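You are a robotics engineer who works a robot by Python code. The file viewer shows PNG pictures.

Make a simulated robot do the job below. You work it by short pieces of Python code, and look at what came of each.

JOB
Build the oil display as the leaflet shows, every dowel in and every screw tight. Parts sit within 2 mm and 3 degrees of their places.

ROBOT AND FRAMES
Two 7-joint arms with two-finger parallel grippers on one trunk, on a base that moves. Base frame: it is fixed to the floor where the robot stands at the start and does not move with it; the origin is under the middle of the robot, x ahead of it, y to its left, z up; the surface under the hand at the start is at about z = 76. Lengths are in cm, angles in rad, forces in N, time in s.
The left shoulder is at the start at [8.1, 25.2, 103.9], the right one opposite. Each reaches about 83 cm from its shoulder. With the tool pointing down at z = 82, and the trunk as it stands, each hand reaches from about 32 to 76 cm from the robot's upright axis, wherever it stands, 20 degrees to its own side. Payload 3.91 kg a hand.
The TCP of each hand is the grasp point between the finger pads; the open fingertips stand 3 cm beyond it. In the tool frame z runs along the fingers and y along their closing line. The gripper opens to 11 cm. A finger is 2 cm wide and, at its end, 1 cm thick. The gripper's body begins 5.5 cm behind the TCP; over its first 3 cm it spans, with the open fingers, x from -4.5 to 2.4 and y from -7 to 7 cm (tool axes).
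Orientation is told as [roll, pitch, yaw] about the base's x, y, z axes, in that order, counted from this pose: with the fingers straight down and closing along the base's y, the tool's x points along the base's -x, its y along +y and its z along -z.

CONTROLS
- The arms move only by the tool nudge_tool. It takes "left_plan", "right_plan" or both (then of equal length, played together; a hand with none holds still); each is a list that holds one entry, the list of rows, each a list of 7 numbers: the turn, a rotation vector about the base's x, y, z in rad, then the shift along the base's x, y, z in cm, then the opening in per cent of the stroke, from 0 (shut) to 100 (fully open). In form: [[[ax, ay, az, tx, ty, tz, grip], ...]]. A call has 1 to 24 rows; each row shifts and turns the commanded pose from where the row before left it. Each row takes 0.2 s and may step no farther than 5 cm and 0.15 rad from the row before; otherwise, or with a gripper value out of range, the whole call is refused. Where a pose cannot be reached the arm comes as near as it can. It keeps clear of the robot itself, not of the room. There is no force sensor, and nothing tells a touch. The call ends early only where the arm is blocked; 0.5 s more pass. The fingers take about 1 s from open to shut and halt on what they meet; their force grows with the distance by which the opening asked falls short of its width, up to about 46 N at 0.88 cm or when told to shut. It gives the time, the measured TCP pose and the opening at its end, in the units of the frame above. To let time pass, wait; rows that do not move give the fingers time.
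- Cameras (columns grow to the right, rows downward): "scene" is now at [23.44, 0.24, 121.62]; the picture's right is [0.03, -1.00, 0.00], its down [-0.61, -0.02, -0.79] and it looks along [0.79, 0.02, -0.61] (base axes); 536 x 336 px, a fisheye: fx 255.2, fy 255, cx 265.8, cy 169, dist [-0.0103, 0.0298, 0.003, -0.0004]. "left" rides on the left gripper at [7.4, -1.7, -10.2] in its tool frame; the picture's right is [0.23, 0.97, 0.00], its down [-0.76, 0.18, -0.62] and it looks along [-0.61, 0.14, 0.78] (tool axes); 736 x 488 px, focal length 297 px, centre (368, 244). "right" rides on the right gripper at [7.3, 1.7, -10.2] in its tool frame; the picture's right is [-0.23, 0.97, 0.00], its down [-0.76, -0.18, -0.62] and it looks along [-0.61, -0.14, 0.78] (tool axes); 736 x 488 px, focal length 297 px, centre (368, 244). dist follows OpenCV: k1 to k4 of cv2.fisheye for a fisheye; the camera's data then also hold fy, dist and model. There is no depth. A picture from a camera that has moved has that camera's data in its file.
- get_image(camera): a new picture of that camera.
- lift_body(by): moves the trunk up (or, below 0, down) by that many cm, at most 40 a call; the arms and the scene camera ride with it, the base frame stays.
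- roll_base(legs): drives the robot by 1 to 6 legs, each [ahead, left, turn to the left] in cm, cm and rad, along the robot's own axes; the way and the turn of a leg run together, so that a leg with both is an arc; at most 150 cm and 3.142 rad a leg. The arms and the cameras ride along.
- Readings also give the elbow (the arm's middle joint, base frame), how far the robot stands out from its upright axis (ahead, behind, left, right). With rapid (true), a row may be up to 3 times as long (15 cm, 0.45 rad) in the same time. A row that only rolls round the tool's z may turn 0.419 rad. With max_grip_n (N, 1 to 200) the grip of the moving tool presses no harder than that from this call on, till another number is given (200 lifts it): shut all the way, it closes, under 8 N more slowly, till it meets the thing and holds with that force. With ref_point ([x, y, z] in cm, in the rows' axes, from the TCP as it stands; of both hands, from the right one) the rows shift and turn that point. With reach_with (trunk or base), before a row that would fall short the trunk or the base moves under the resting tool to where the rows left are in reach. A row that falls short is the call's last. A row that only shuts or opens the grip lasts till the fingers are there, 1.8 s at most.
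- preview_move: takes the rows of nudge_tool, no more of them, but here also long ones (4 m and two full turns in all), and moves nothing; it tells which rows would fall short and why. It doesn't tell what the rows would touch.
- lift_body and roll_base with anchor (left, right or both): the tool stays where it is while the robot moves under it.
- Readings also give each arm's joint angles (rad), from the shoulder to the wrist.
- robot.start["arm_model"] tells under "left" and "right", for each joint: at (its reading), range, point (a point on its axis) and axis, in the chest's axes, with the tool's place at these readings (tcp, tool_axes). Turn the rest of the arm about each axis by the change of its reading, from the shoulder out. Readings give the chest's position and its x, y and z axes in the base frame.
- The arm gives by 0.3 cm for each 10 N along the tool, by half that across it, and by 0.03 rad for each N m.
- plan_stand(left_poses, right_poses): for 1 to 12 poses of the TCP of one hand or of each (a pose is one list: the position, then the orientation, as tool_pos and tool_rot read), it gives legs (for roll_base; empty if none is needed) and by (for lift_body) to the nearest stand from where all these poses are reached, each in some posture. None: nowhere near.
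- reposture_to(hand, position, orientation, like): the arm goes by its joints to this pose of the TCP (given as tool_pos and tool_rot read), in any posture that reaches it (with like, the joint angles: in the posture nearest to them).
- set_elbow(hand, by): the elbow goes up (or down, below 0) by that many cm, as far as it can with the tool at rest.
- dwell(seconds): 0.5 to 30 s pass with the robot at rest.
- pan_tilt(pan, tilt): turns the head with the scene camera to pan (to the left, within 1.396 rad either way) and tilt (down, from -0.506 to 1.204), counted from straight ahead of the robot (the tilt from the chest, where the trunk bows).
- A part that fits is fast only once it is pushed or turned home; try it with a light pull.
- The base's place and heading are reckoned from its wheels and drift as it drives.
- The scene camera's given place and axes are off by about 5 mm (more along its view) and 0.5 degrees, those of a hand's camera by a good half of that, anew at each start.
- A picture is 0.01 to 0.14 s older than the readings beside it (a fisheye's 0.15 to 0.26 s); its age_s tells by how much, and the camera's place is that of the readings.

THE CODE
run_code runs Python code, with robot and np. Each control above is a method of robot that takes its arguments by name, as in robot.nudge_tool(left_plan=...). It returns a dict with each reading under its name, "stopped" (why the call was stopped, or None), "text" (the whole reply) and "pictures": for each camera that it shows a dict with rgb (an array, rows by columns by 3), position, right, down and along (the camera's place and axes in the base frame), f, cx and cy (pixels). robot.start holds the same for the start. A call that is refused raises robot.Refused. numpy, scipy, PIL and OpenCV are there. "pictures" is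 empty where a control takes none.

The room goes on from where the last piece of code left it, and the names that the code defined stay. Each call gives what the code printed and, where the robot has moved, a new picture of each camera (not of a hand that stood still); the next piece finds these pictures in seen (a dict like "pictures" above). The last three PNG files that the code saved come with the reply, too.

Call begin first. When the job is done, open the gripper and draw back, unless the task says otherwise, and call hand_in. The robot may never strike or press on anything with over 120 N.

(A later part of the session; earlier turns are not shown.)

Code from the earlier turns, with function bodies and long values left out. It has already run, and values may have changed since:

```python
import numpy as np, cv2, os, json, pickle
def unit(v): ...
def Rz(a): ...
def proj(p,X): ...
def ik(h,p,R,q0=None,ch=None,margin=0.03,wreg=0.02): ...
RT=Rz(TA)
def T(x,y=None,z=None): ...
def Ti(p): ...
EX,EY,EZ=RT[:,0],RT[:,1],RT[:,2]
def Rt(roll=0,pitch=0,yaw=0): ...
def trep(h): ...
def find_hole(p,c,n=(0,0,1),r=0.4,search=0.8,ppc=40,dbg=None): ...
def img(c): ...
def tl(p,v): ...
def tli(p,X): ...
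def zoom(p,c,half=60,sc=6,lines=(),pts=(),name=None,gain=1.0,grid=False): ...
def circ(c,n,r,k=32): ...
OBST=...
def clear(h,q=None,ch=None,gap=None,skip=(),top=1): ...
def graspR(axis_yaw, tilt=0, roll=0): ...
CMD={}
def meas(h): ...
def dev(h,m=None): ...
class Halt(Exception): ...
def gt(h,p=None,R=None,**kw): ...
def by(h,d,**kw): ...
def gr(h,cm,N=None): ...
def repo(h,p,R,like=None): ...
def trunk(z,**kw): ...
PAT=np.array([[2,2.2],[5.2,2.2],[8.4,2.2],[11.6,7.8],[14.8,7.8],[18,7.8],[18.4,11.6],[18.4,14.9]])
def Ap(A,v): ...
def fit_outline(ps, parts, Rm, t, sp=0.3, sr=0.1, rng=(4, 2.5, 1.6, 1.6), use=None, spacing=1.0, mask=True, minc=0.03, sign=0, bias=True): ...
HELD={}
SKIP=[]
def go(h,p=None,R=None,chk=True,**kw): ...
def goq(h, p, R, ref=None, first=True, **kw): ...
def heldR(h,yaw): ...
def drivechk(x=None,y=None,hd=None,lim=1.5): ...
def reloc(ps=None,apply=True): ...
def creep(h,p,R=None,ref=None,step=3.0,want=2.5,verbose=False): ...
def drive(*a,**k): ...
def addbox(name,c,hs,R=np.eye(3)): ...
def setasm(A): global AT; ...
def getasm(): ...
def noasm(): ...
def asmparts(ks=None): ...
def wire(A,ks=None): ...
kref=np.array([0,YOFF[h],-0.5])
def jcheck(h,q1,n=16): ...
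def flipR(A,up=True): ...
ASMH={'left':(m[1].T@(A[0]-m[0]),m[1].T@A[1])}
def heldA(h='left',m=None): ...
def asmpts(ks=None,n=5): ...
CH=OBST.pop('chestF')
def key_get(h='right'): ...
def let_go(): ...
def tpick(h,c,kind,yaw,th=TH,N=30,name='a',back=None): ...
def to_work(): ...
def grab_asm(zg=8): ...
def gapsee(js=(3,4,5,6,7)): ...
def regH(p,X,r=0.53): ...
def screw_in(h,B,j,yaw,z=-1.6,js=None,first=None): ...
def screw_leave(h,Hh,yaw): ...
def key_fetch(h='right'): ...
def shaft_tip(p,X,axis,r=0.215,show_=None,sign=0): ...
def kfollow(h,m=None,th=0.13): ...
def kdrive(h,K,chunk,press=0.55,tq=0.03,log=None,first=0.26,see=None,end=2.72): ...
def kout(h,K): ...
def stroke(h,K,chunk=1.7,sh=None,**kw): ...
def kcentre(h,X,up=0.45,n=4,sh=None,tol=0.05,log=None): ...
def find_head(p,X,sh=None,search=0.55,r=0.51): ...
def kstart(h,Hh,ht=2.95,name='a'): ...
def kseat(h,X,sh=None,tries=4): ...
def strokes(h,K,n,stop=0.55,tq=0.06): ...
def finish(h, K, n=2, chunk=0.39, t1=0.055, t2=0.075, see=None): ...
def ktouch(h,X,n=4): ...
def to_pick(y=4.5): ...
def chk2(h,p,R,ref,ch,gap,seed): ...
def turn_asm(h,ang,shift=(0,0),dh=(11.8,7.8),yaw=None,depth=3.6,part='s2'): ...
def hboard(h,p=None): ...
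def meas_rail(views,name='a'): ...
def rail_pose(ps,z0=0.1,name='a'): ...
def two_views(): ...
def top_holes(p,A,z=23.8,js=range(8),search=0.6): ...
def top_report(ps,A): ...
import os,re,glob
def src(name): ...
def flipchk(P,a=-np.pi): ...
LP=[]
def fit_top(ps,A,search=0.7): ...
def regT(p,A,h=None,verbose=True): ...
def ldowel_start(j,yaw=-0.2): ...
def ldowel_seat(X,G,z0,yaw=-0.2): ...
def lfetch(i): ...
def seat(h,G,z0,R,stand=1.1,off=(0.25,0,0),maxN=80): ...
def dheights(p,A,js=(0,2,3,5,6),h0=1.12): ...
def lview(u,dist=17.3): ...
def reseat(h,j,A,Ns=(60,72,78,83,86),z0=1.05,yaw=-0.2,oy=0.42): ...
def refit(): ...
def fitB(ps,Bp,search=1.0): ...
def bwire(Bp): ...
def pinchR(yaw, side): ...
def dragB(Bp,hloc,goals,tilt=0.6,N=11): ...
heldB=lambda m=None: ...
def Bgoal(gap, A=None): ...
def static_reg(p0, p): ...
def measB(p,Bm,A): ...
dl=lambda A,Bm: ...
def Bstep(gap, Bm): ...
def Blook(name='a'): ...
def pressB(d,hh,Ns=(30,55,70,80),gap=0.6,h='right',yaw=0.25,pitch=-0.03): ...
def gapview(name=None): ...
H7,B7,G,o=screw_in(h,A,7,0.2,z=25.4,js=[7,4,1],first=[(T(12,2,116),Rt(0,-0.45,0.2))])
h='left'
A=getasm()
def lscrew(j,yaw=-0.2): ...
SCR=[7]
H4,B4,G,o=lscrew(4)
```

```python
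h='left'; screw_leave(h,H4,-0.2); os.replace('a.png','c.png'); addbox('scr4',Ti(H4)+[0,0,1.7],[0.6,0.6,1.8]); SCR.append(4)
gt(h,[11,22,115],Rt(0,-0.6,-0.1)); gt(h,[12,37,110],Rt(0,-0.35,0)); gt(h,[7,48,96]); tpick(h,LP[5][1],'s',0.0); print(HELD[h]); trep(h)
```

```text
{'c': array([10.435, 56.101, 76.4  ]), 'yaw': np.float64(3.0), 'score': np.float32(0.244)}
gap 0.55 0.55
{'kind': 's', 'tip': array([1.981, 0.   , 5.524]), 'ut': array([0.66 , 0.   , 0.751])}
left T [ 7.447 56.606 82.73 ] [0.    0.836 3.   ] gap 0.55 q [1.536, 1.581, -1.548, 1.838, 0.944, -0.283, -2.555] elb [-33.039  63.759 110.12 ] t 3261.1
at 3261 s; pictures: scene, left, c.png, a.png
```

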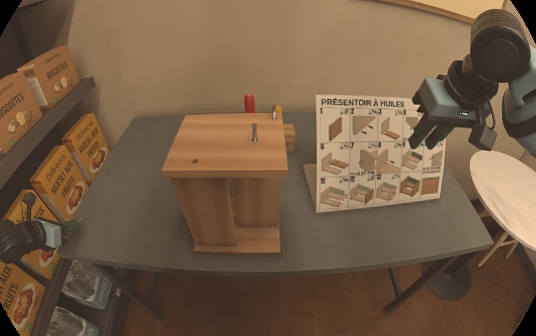

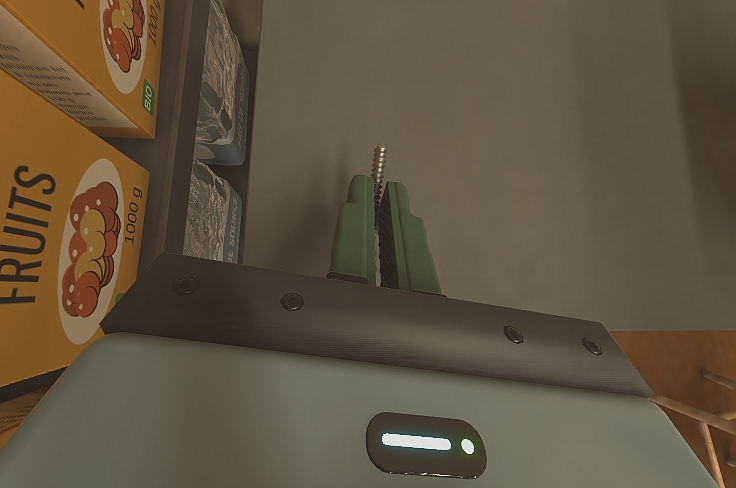

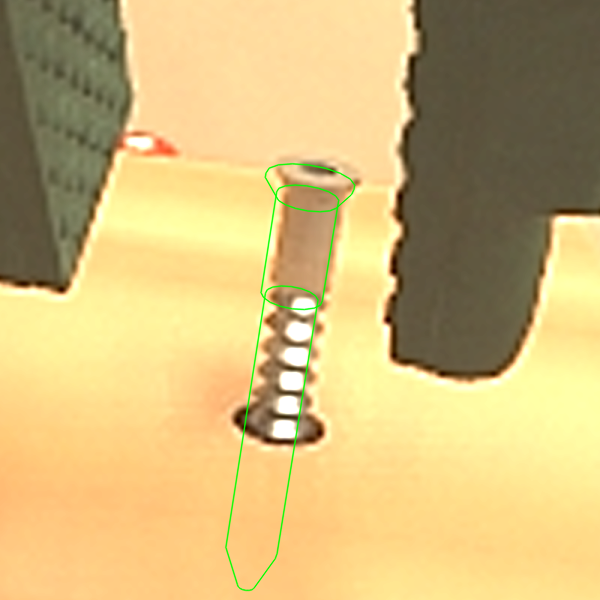

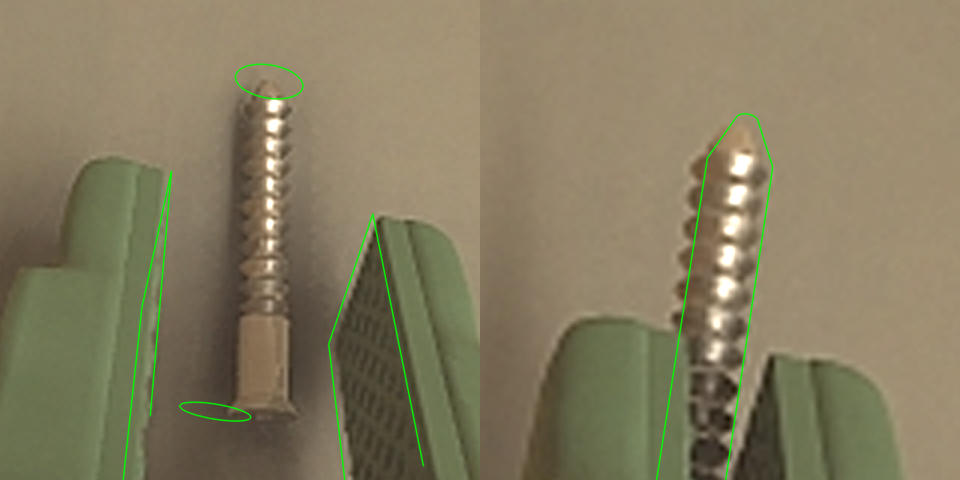

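```python
h='left'; HELD[h]['tip']=HELD[h]['tip']-0.07*HELD[h]['ut']+[0,-0.07,0]; HELD[h]['ut']=unit(HELD[h]['ut']+[0,-0.012,0]); A=getasm()
H1,B1,G,o=lscrew(1); trep(h)
```

```text
out [-0.02 -0.09  0.11] [-0. -0.  0.] [1, 1, 1, 1] rms px 0.35
[  8.416  16.133 103.108]
 move [-0.11 -0.02 -0.67]
 move [-0.01 -0.01 -0.42]
 rest [0.012 0.012 0.583]
  cmd -0.20 at -0.11  4 N [ 0.15 -0.  ];  cmd -0.55 at -0.42  6 N [0.17 0.01];  cmd -0.90 at -0.82  3 N [ 0.15 -0.02];  cmd -1.30 at -1.19  4 N [0.11 0.03];  cmd -1.70 at -1.60  4 N [ 0.07 -0.01];  cmd -2.00 at -1.85  6 N [0.15 0.15];  cmd -2.30 at -1.81  22 N [0.11 0.12];
left T [  6.229  16.612 106.6  ] [ 0.023 -0.726 -0.21 ] gap 0.55 q [2.161, 0.689, -1.353, 2.239, 1.084, -1.6, 1.323] elb [ -8.166  48.949 114.79 ] t 3277.7
at 3278 s; pictures: scene, left, b.png
```

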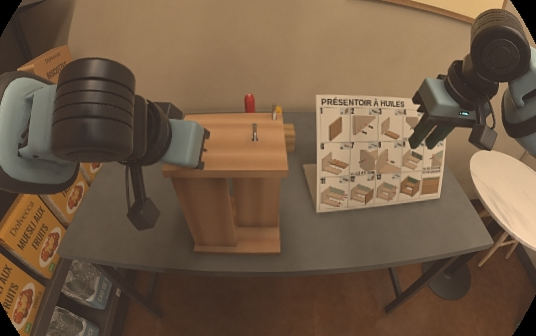

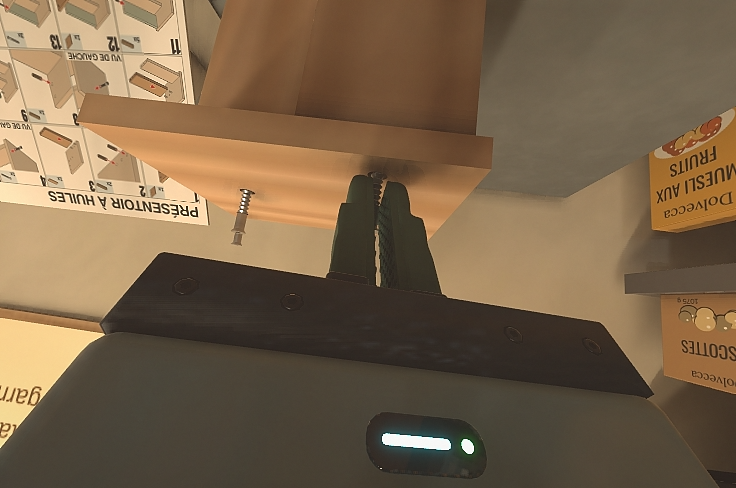

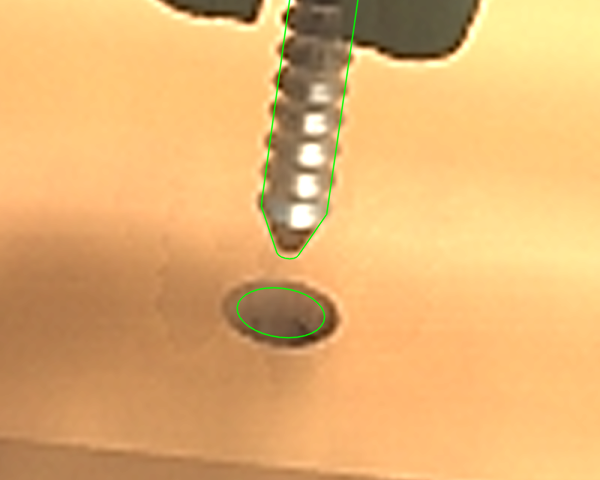

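```python
h='left'; screw_leave(h,H1,-0.2); addbox('scr1',Ti(H1)+[0,0,1.7],[0.6,0.6,1.8]); SCR.append(1)
gt(h,[4,26,113],Rt(0,-0.4,0)); gt(h,[0,34,107],Rt(0,-0.35,0))
gt('right',[-3,-18,112],Rt(0,-0.25,0)); trunk(119.6); drivechk(-17,2.6); gt('right',[22,-18,117],Rt(0,-0.2,0)); reloc(); trep('left')
A=getasm(); print('chest clearance',CH(Ti(Ap(A,asmpts()))).min())
```

```text
chest [-40.337   5.68  119.86 ]
base (array([-16.665,   2.846]), np.float64(-0.02598140326184567)) took 2.5
reloc [ 0.038  0.096 -0.   ] 854 med 0.25
left T [ 26.432  30.889 113.53 ] [-0.004 -0.351  0.004] gap 2.57 q [1.663, 1.04, -0.813, 2.218, 1.445, -1.913, 1.065] elb [  7.855  54.827 116.38 ] t 3292.7
chest clearance 1.06777744059095
at 3293 s; pictures: scene, right, left, a.png
```

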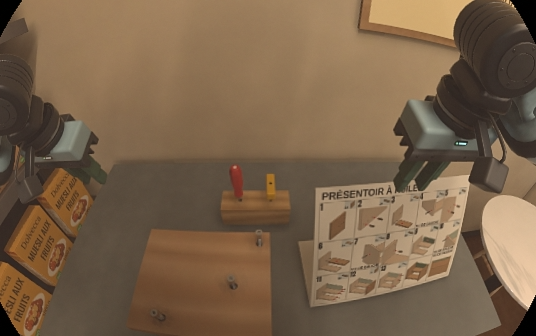

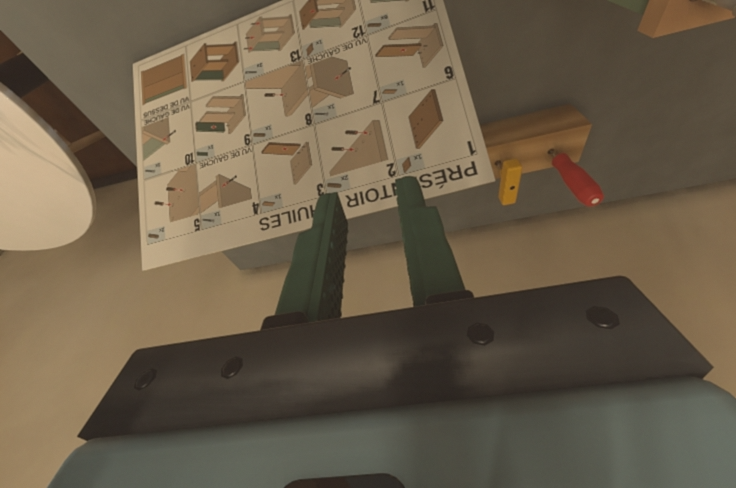

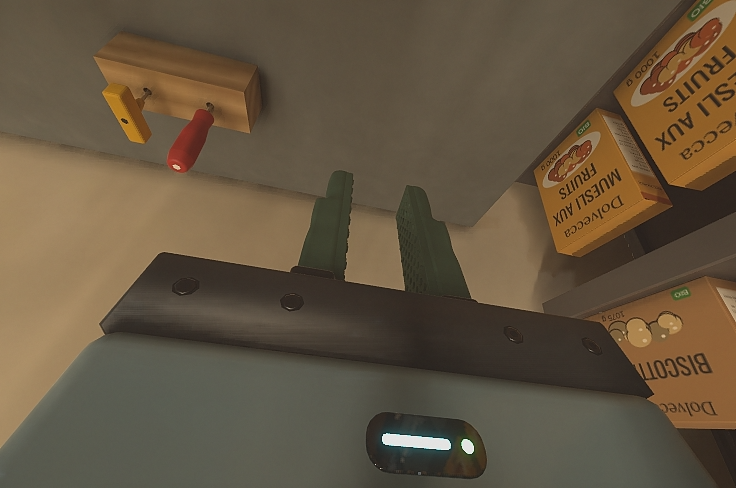

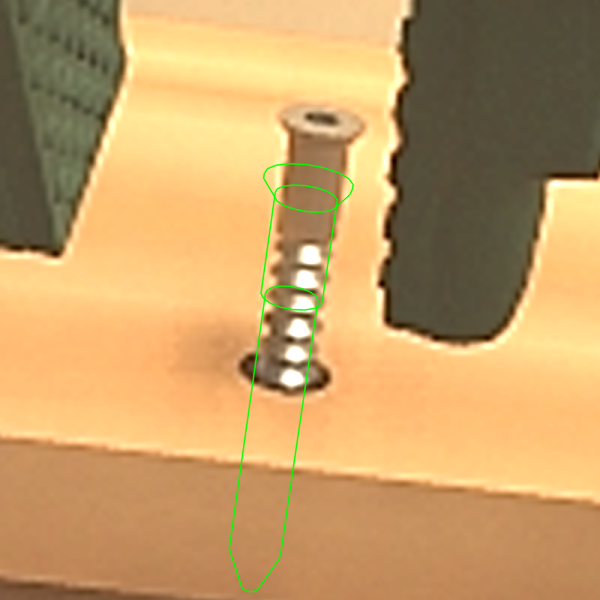

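```python
h='left'; gt(h,[22,22,118],Rt(0,0.15,-0.3)); p=img(h); A=getasm()
zoom(p,[300,150],(300,150),2,wire(A,['B'])+[circ(Ap(A,[*PAT[j],25.4]),EZ,0.5) for j in (1,4,7)],name='a')
ps=img('scene'); zoom(ps,[220,270],(110,66),5,wire(A,['B']),name='b',gain=1.3)
```

```text
at 3294 s; pictures: scene, left, a.png, b.png
```

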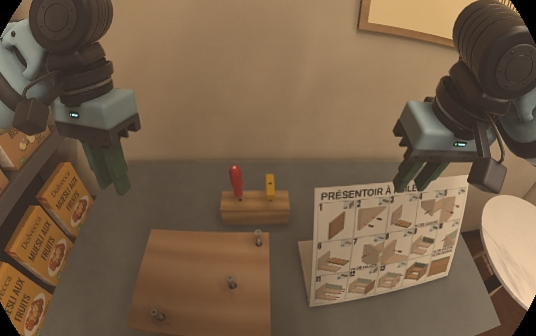

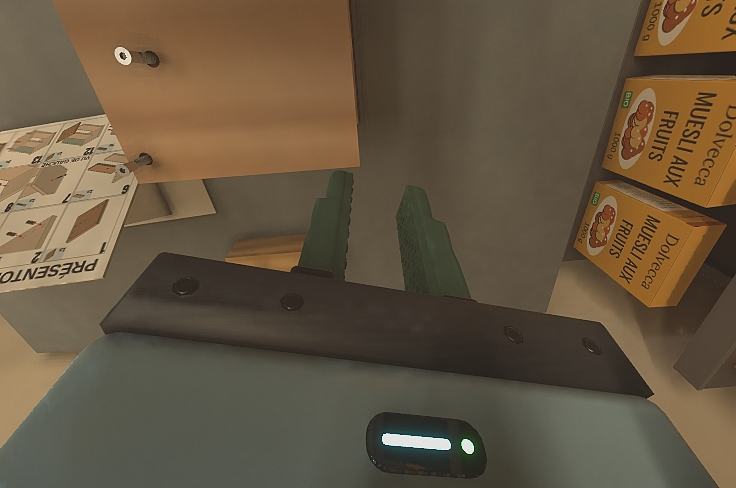

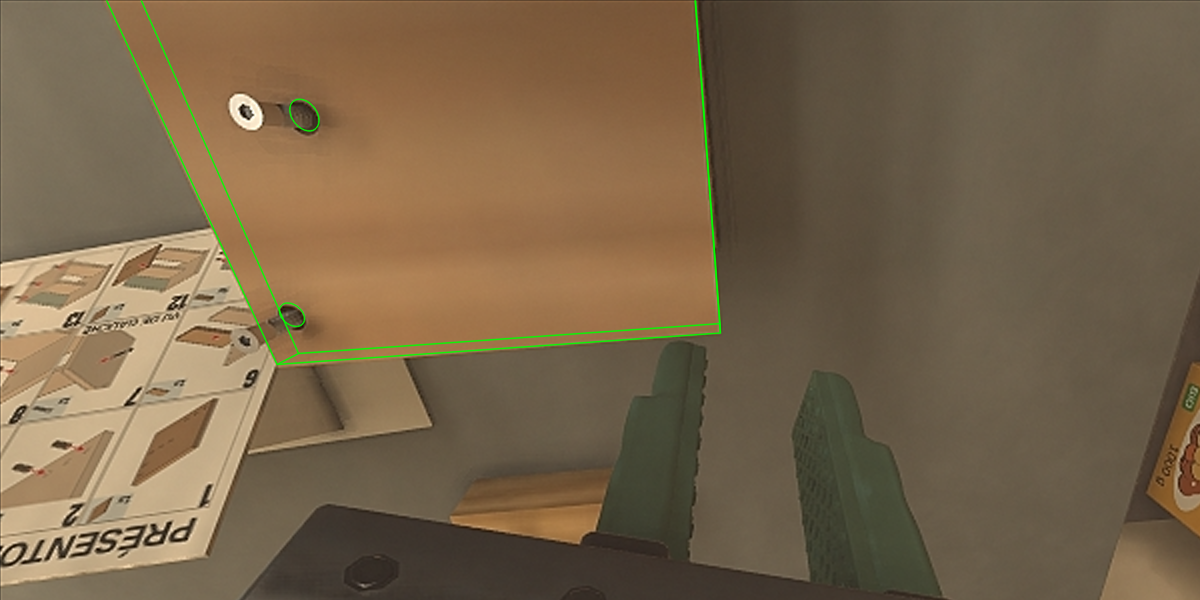

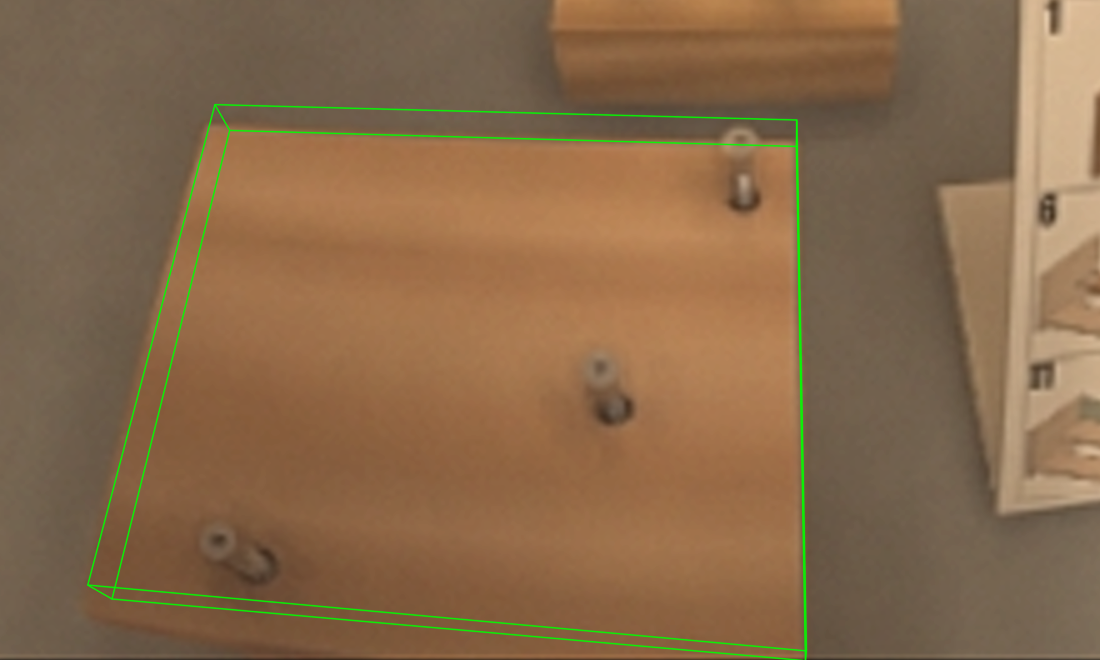

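```python
h='left'; A=getasm(); R=flipR(A); SKIP[:]=[]; gt(h,[26,28,117],Rt(0,-0.35,0)); gr(h,3.6)
q,e=ik(h,T(22,26,113),R,[1.34,1.41,-1.18,2.17,-0.09,0.87,-1.7]); c=jcheck(h,q); print(q.round(2),e,c)
if c[0]<2 or e>0.1: raise Halt()
repo(h,T(22,26,113),R,like=q); gt(h,[20,28,106]); gt(h,[17,28,99]); go(h,Ap(A,[-6,2.2,11])); p=img(h); trep(h)
F=fit_outline([p],asmparts(),A[1],A[0],sp=[0.15,0.15,0.01],sr=[0.002,0.002,0.01],spacing=1.5,rng=(3,2,1.6,1.6)); print(F['x'].round(3),F['n'],F['med'])
A2=(F['t']*[1,1,0]+[0,0,77.6],F['R']); zoom(p,[320,160],(150,160),3,wire(A2,['A','s1','s2','rail']),gain=1.2,name='a')
```

```text
[ 1.35  1.44 -1.16  2.05 -0.06  0.97 -1.7 ] 4.511332538561654e-06 (8.8, 'store', 'upper', np.float64(1.0))
left T [ 8.579 27.28  88.61 ] [-2.271  1.566 -0.714] gap 3.55 q [0.749, 1.401, -1.349, 1.946, -0.033, 1.028, -2.527] elb [ -6.837  60.183 111.37 ] t 3303.4
[ 0.006  0.062  0.072 -0.001  0.003  0.006 -0.022] [639] 0.14793939742727763
at 3303 s; pictures: scene, left, a.png
```

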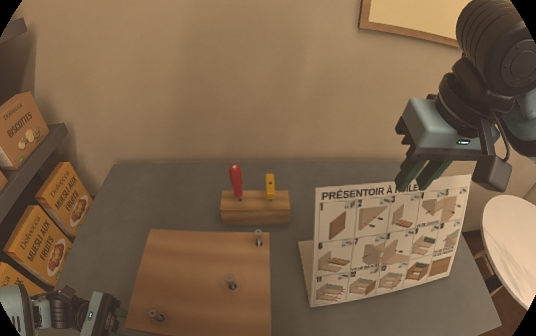

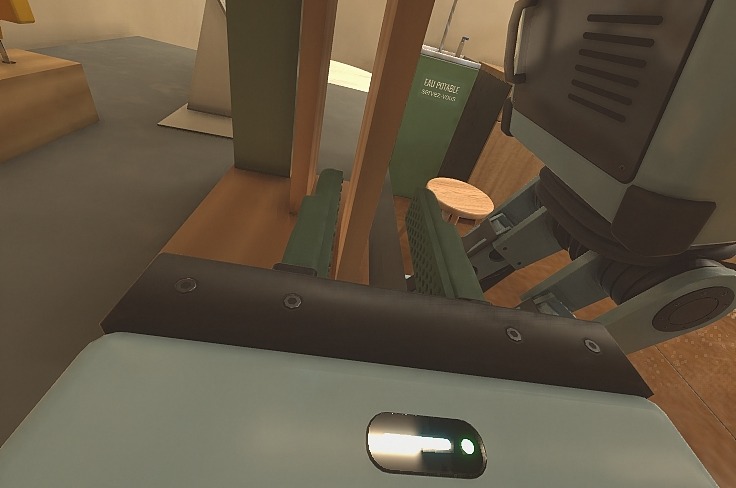

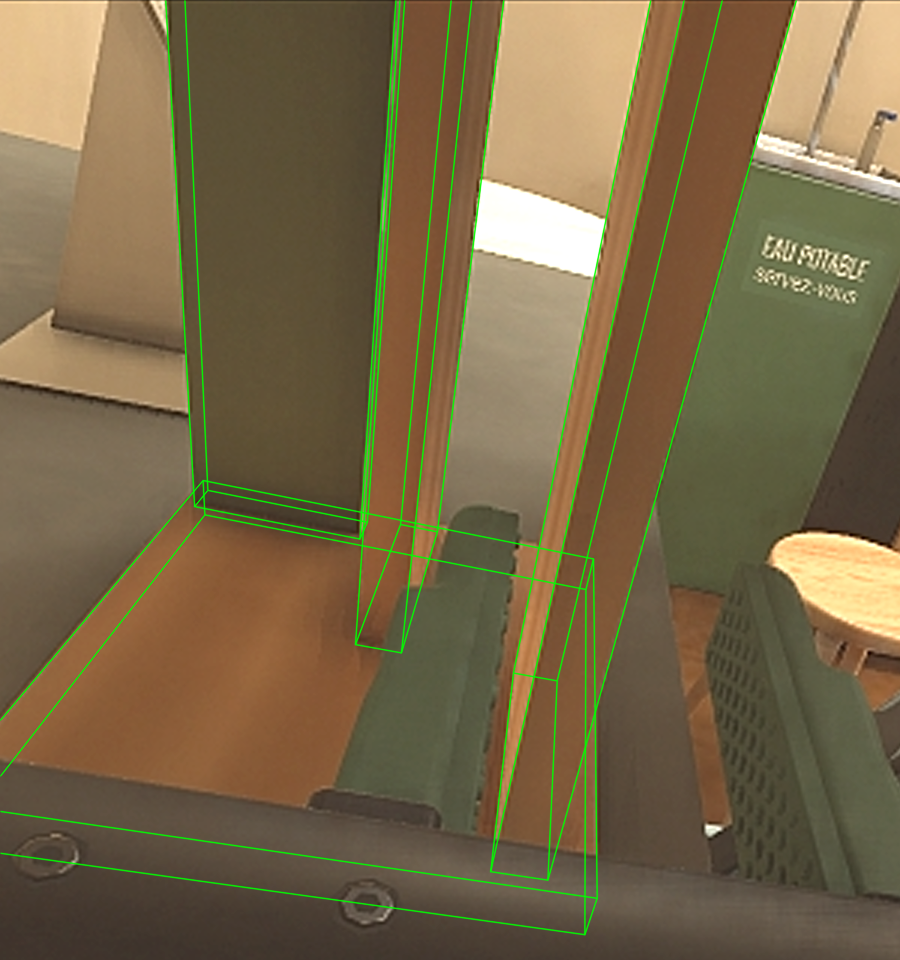

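```python
h='left'; A2=(A2[0],RT@Rz(np.arctan2((RT.T@A2[1])[1,0],(RT.T@A2[1])[0,0]))); setasm(A2); A=getasm(); R=flipR(A); zg=8.5
SKIP[:]=['s1','A']; go(h,Ap(A,[-4,2.2,zg]),R); go(h,Ap(A,[4.9,2.2,zg]),step=2); gr(h,2.0,N=200); w=gr(h,0); m=meas(h); print('gap',w,dev(h,m))
ASMH[h]=(m[1].T@(A[0]-m[0]),m[1].T@A[1]); SKIP[:]=[]
for P in [(47.3,0.3,104),(47.3,0.3,89.7),(44,0.5,102),(42,0.5,123.7)]:
    q,e=ik('right',T(*P),graspR(1.57),[2,0,-1.5,0.8,1.5,-1.6,-0.7]); print(P,q.round(2),round(e,2))
src('chk2'); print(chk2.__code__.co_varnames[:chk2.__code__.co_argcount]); src('check'); src('kcentre'); src('kback'); src('kseat')
```

```text
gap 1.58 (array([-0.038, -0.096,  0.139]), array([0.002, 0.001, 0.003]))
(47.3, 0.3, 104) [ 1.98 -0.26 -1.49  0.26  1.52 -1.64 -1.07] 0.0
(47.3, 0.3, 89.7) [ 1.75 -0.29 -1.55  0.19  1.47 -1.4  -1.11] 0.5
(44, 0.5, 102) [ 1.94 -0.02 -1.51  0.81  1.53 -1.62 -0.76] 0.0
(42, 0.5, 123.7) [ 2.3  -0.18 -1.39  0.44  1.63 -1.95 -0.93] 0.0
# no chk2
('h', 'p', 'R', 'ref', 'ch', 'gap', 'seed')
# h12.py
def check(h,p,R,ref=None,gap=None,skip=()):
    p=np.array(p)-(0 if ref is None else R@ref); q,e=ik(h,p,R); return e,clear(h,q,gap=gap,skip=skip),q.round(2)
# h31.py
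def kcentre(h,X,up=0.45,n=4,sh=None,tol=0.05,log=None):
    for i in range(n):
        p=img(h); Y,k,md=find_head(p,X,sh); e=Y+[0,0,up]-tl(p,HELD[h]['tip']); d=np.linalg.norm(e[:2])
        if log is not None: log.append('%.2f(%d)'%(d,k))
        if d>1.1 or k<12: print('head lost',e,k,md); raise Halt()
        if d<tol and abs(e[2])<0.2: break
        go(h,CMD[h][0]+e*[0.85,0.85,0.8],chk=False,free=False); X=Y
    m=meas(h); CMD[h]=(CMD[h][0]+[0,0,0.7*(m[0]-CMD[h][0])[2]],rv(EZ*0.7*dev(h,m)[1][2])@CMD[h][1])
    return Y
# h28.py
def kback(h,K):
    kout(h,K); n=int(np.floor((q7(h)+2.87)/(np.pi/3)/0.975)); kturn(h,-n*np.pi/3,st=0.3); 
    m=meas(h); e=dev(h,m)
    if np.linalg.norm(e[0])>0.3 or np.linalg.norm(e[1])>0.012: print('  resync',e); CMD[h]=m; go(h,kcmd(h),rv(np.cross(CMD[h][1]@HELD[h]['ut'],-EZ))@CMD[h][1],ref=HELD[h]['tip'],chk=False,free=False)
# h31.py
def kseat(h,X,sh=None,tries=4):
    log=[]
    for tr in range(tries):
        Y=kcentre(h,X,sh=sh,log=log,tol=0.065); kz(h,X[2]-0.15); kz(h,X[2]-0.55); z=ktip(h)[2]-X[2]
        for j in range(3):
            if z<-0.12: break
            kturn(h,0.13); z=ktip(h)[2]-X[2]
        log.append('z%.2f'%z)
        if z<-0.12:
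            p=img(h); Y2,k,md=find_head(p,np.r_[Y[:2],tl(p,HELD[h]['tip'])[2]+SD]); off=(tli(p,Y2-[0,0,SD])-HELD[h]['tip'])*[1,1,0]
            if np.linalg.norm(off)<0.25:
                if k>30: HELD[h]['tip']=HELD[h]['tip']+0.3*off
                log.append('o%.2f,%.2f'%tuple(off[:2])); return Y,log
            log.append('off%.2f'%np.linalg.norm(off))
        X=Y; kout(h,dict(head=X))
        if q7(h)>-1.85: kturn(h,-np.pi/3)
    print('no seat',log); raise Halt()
at 3307 s; pictures: scene, left
```

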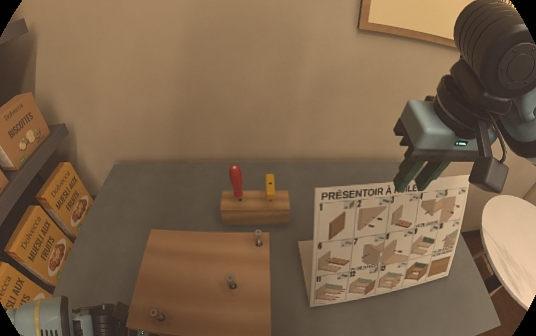

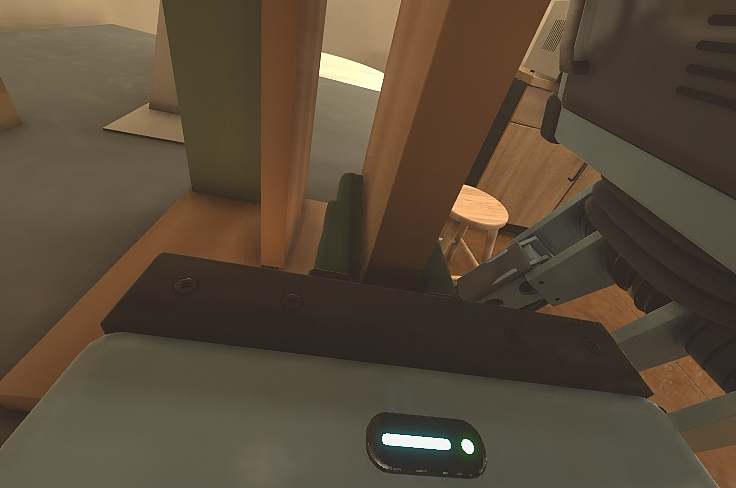

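```python
src('drive'); src('upd')
h='left'; noasm(); [OBST.pop(k,None) for k in ('scr1','scr4','scr7')]; t,Rl=ASMH[h]
by(h,[0,0,0.12],free=False,chk=False); o0=Ti(CMD[h][0]+CMD[h][1]@t); Rg=RT@Rz(-np.pi/2)@Rl.T
gt(h,[17.7,17.5,o0[2]],Rg,ref=t,step=1.0,free=False); print(dev(h,meas(h))); A=heldA(); print(Ti(A[0]),(RT.T@A[1]).round(3))
p=img(h); zoom(p,[368,160],(260,160),1.8,wire(heldA(),['A','s2','rail']),gain=1.2,name='b')
```

```text
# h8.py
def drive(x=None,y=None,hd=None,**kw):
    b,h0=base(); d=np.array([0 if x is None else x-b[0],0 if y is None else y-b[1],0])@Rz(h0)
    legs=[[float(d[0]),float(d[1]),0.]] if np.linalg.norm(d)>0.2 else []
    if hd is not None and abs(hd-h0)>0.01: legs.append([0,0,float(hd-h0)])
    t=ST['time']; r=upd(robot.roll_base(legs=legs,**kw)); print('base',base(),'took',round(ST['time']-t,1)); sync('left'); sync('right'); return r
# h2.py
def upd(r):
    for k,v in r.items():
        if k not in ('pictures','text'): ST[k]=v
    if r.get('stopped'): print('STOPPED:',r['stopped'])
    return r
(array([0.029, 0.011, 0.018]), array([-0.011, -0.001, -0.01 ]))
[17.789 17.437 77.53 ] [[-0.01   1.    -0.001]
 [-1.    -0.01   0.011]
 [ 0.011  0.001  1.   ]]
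at 3310 s; pictures: scene, left, b.png
```

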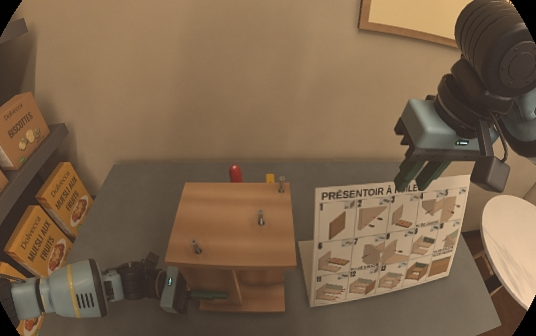

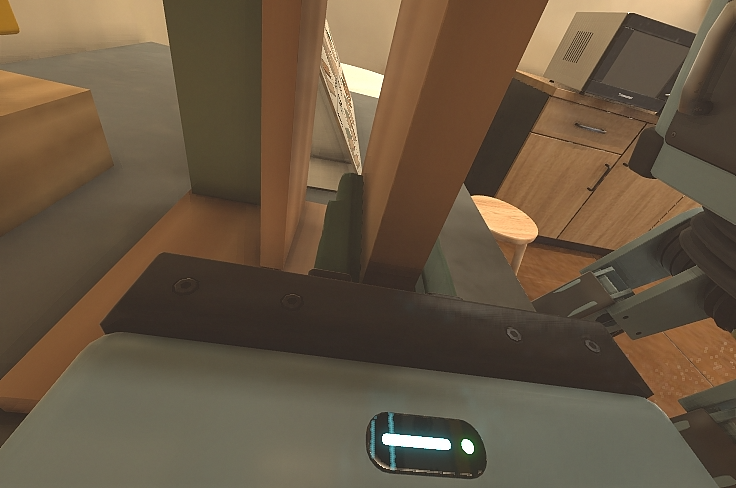

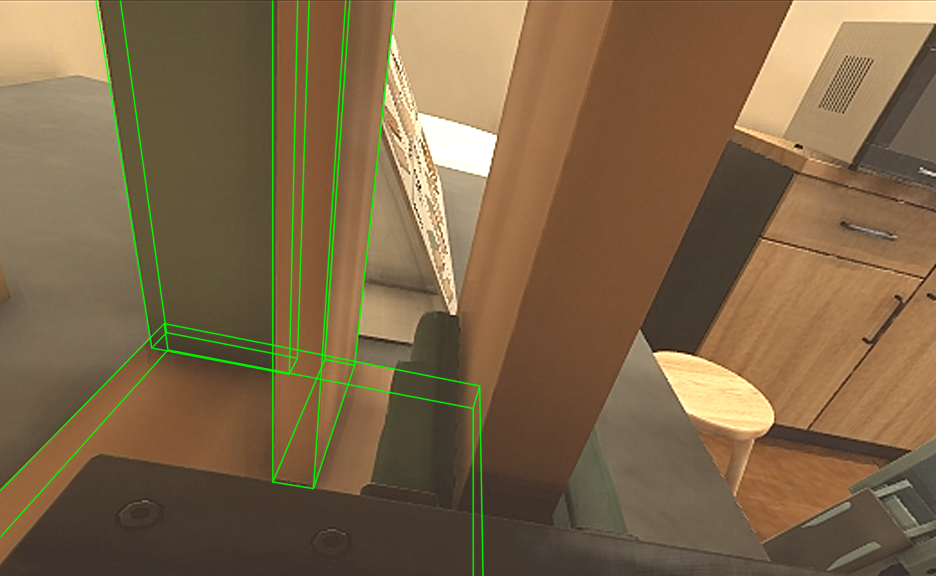

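```python
h='left'; A=heldA(); A=(A[0]*[1,1,0]+[0,0,77.6],RT@Rz(np.arctan2((RT.T@A[1])[1,0],(RT.T@A[1])[0,0]))); gr(h,2.2); gr(h,3.0)
drive(-13.6,3.6,anchor='left'); m=meas(h); print(Ti(m[0])); At=(Ti(A[0]),RT.T@A[1]); reloc(); A=(T(At[0]),RT@At[1]); setasm(A)
p=img(h); F=fit_outline([p],asmparts(['A','s2','rail','s1']),A[1],A[0],sp=[0.15,0.15,0.01],sr=[0.002,0.002,0.01],spacing=1.5,rng=(4,2.5,1.6,1.6)); print(F['x'].round(3),F['n'],F['med'])
zoom(p,[368,160],(260,160),1.8,wire(A,['A','s2','rail']),gain=1.2,name='b'); print((meas(h)[0]-A[0])@A[1]); trep(h)
```

```text
base (array([-13.681,   3.437]), np.float64(-0.015683877332428875)) took 1.5
[19.656 12.466 86.271]
reloc [-0.005  0.124  0.002] 726 med 0.29
[ 0.21  -0.096  0.115  0.001  0.006  0.004  0.079] [1549] 0.13063720476314739
[5.063 1.988 8.671]
left T [19.751 12.467 86.23 ] [-0.153  1.562  1.419] gap 2.98 q [0.967, 0.956, -1.431, 1.848, -0.112, 0.665, -2.339] elb [  4.741  53.486 101.69 ] t 3312.8
at 3313 s; pictures: scene, right, left, b.png
```

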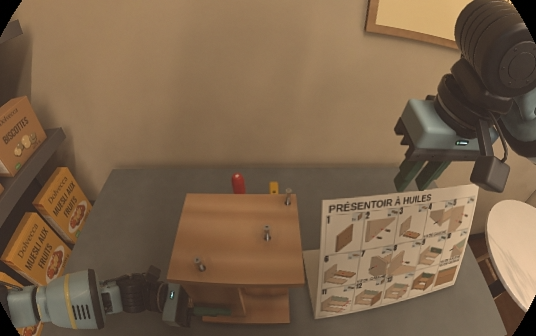

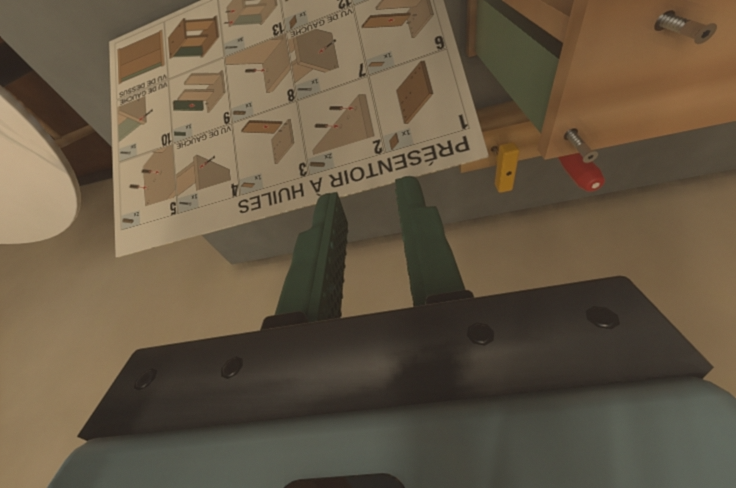

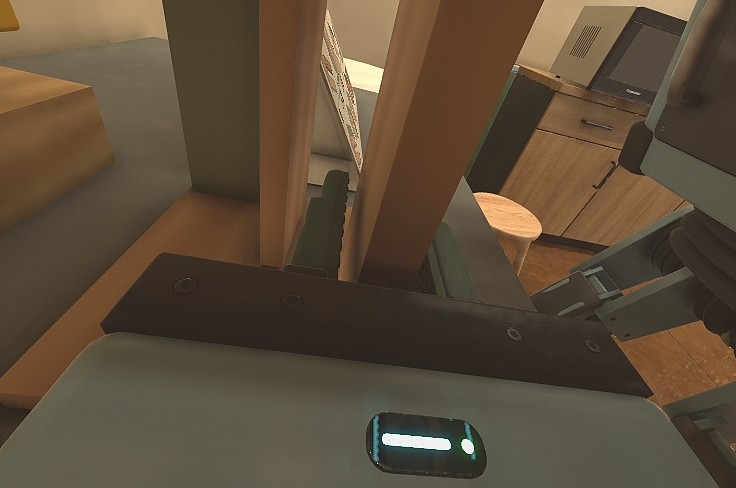

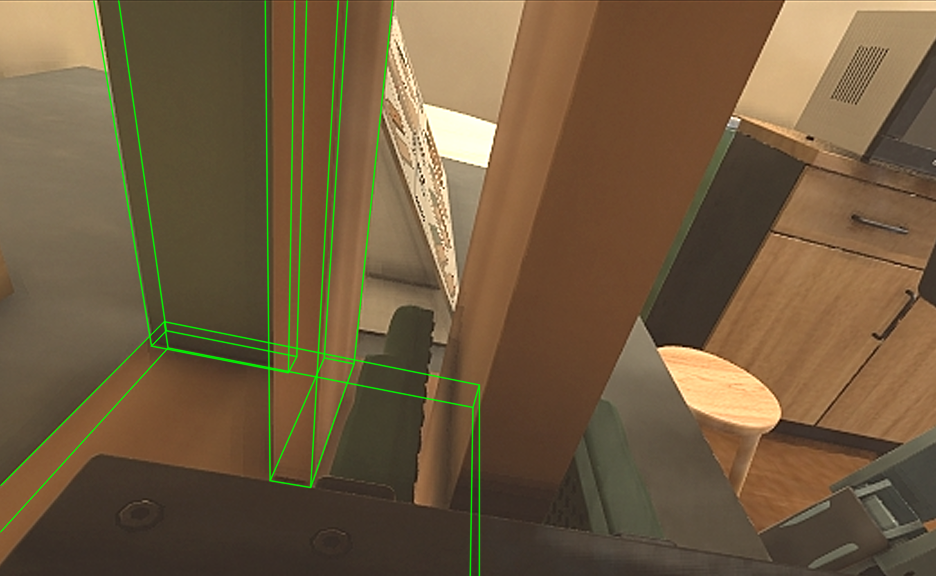

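```python
h='left'; A=(F['t']*[1,1,0]+[0,0,77.6],RT@Rz(np.arctan2((RT.T@F['R'])[1,0],(RT.T@F['R'])[0,0]))); setasm(A); SKIP[:]=['s1','A']
go(h,Ap(A,[4.9,2.2,8.6]),flipR(A),chk=False,free=False); gr(h,2.0,N=200); w=gr(h,0); m=meas(h); print('gap',w,dev(h,m)); ASMH[h]=(m[1].T@(A[0]-m[0]),m[1].T@A[1]); SKIP[:]=[]
def scrboxes(A,js):
    for j in (1,4,7): OBST.pop('scr%d'%j,None)
    for j in js: addbox('scr%d'%j,Ti(Ap(A,[*PAT[j],25.4]))+[0,0,1.7],[0.6,0.6,1.8])
scrboxes(A,(1,4,7))
h='right'; gt(h,[26,-4,120],Rt(0,-0.1,0.3)); gt(h,[25,4,119],Rt(0,0,0.3)); p=img(h)
F=fit_outline([p],asmparts(['B']),A[1],A[0],sp=[0.3,0.3,0.02],sr=[0.002,0.002,0.01],spacing=1.5,rng=(4,2.5,1.6,1.6)); print(F['x'].round(3),F['n'],F['med'])
A3=(F['t'],F['R']); zoom(p,[400,130],(250,130),2.5,wire(A3,['B'])+[circ(Ap(A3,[*PAT[j],25.4+z]),EZ,0.5) for j in (1,4,7) for z in (0,3.15)],gain=1.4,name='a')
```

```text
gap 1.56 (array([ 0.09 ,  0.086, -0.077]), array([-0.001, -0.001, -0.004]))
[ 0.046  0.207  0.003  0.004 -0.001 -0.006 -0.207] [482] 0.10832653391596467
at 3317 s; pictures: scene, right, left, a.png
```

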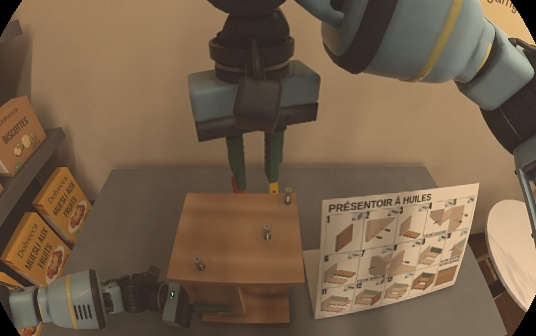

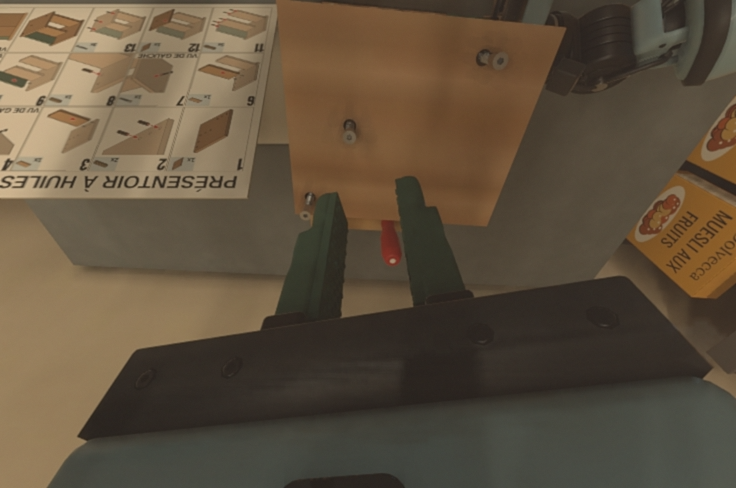

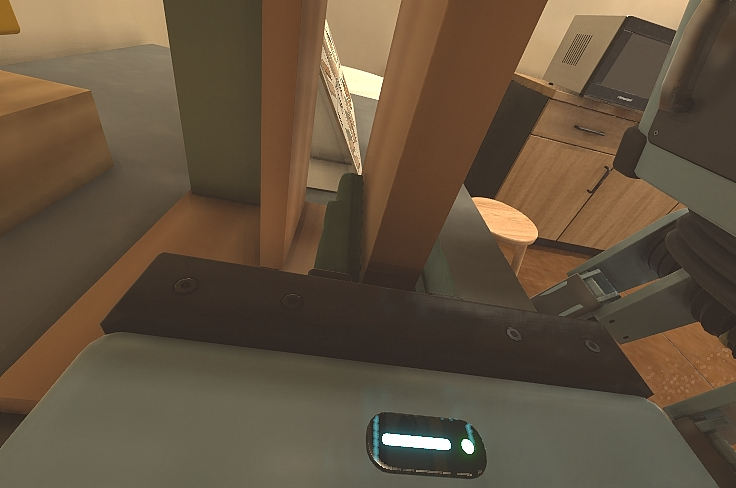

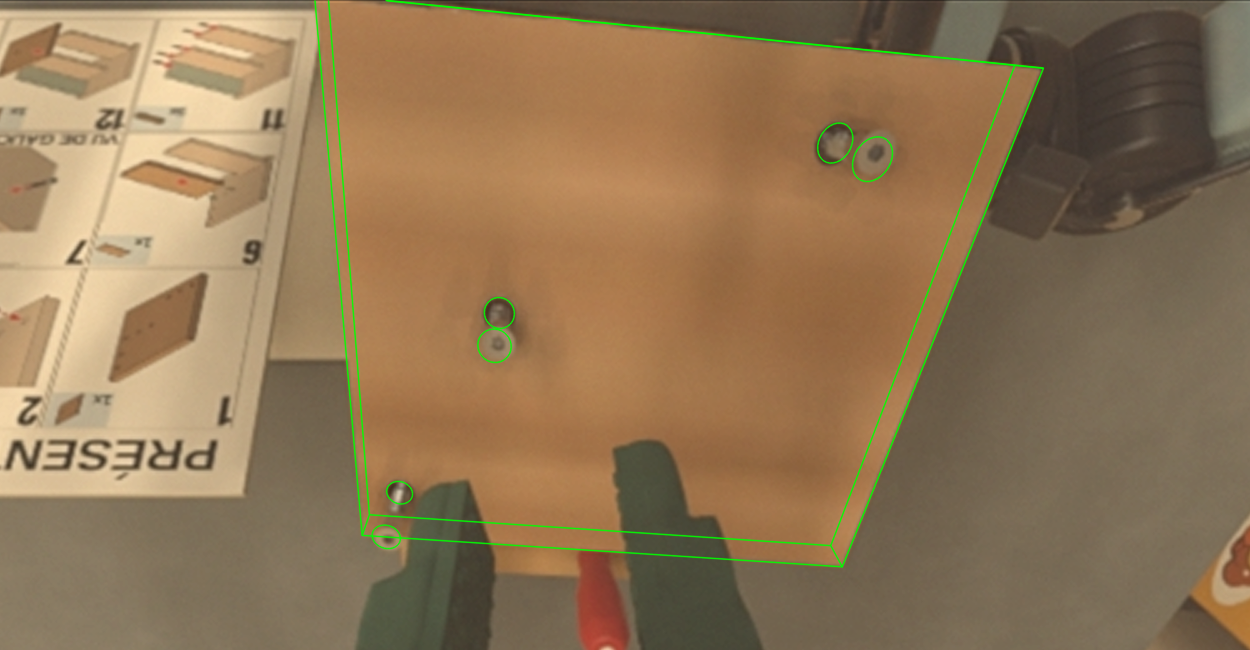

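```python
h='right'; AB=(F['t'],F['R']); HS={j:Ap(AB,[*PAT[j],25.4])*[1,1,0]+[0,0,103.05] for j in (1,4,7)}; print({j:Ti(x).round(2) for j,x in HS.items()})
gr(h,9.8); goq(h,T(34,3,119),graspR(1.57)); creep(h,T(44,1,114),graspR(1.57)); creep(h,T(47.3,0.3,104),graspR(1.57)); creep(h,T(47.3,0.3,96.5)); key_get(h)
pl=img('left')
for P in [(44,0.5,102),(44,0.5,99),(44.5,-1,99)]:
    q,e=ik(h,T(*P),graspR(1.57)); c=min(clear(h,np.r_[q[:6],a]) for a in np.linspace(-2.8,2.8,24)); print(P,proj(pl,T(*P)-[0,0,12.45]).round(),round(e,2),c)
```

```text
{1: array([ 19.94,  11.98, 103.05]), 4: array([ 25.42,   2.31, 103.05]), 7: array([ 32.48,  -1.37, 103.05])}
creep [ 44.   1. 114.] [(7.1, 'scr7', 'finger'), (8.9, 'B', 'finger')] q [ 2.19  0.03 -1.54  0.92  1.75 -1.75 -0.68]
creep [ 47.3   0.3 104. ] [(6.2, 'B', 'finger'), (6.9, 'rail', 'finger')] q [ 2.02 -0.   -1.6   0.81  1.66 -1.6  -0.78]
creep [47.3  0.3 96.5] [(3.5, 'key', 'finger'), (5.2, 'B', 'body')] q [ 1.9  -0.   -1.66  0.82  1.61 -1.48 -0.78]
hole [47.2   0.03 83.05] 0.54 0.28 top [47.23  0.14 89.66] 0.39 0.68 axis [0. 0. 1.] fit [-0.012 -0.105  0.028  0.067 -0.001  0.002  0.09 ] [324]
gap 7.53 (array([ 0.022,  0.068, -0.028]), array([-0.   ,  0.001, -0.001]))
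(44, 0.5, 102) [-25. -14.] 0.0 (3.4, 'scr7', 'body')
(44, 0.5, 99) [ 2. 47.] 0.0 (1.9, 'scr7', 'cam')
(44.5, -1, 99) [15. 43.] 0.0 (2.2, 'scr7', 'cam')
at 3340 s; pictures: scene, right, a.png
```

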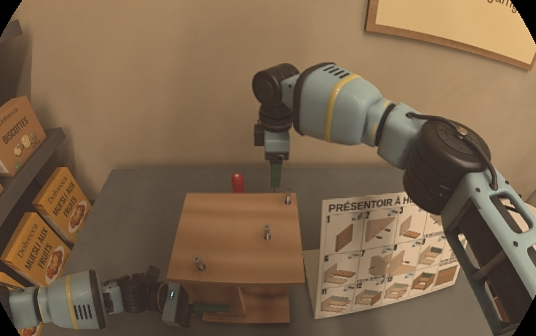

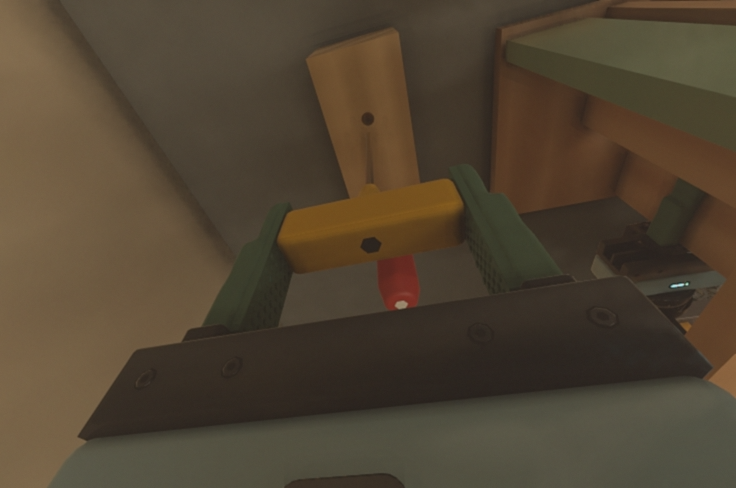

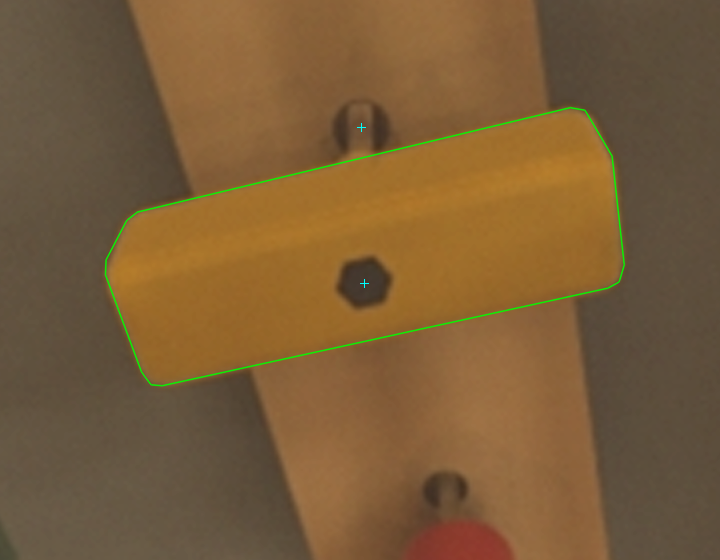

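```python
h='right'; src('shaft_tip'); src('find_head'); src('kslip'); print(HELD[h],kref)
gt(h,[44,0.5,108],graspR(1.57)); p=img(h); tipp=np.array([0.09,0.16,12.45])
zoom(p,tl(p,tipp),(20,25),14,pts=[tl(p,tipp)],gain=2.0,name='a'); print(proj(p,tl(p,tipp)))
k=find_hole(p,tl(p,kref),p['tR'][:,2],r=0.38,search=0.6); print(tli(p,k['X']).round(3))
```

```text
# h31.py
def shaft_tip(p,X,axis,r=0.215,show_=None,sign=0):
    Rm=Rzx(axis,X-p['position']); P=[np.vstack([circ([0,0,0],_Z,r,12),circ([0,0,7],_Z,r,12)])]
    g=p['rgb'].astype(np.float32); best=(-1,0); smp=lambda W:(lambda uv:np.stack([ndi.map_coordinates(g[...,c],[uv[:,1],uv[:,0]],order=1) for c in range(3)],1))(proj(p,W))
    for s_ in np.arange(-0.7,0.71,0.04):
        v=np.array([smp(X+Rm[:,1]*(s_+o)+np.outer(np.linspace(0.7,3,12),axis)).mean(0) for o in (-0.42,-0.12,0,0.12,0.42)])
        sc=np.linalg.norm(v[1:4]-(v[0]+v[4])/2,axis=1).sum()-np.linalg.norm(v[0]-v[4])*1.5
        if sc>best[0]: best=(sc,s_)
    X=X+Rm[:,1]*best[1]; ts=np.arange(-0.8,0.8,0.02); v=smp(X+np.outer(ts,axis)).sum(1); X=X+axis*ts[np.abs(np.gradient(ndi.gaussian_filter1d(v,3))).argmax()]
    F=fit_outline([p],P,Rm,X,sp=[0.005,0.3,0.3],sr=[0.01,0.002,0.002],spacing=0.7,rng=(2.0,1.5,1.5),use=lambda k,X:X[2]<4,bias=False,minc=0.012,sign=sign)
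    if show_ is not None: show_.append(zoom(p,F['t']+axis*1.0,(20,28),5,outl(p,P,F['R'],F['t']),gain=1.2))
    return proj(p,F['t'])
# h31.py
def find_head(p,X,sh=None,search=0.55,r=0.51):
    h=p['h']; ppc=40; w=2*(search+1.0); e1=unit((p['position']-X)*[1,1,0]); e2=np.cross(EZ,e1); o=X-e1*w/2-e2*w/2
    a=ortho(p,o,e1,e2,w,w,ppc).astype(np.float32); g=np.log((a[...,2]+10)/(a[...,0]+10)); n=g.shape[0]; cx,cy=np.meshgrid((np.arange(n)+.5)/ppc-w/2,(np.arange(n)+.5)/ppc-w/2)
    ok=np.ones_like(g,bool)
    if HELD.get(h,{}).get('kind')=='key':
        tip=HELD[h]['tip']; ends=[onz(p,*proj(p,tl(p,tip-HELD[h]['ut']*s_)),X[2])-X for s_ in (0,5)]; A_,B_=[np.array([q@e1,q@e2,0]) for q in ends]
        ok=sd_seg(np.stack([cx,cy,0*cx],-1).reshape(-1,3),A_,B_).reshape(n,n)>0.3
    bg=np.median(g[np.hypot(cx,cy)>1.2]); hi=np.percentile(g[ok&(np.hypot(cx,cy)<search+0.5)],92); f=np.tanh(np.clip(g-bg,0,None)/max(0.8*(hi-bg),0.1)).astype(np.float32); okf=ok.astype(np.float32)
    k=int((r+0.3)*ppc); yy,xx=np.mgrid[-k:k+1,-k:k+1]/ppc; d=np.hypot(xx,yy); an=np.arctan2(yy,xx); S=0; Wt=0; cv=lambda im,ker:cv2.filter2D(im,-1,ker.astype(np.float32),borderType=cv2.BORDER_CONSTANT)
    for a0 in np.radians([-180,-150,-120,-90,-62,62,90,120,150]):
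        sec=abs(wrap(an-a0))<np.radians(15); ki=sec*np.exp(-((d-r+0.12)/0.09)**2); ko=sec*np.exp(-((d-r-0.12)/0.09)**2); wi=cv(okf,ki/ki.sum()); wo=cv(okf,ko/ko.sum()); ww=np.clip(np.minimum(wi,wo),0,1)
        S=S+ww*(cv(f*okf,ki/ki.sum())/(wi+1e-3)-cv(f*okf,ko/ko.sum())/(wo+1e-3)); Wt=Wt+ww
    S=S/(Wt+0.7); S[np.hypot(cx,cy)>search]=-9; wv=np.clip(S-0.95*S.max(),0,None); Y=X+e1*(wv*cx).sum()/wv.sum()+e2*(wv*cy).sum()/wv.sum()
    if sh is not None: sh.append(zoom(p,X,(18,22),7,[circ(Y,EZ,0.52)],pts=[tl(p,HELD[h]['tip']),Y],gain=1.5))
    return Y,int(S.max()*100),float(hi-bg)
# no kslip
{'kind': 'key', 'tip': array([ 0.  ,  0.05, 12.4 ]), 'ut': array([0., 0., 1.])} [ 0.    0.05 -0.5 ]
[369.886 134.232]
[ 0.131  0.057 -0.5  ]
at 3341 s; pictures: scene, right, a.png
```

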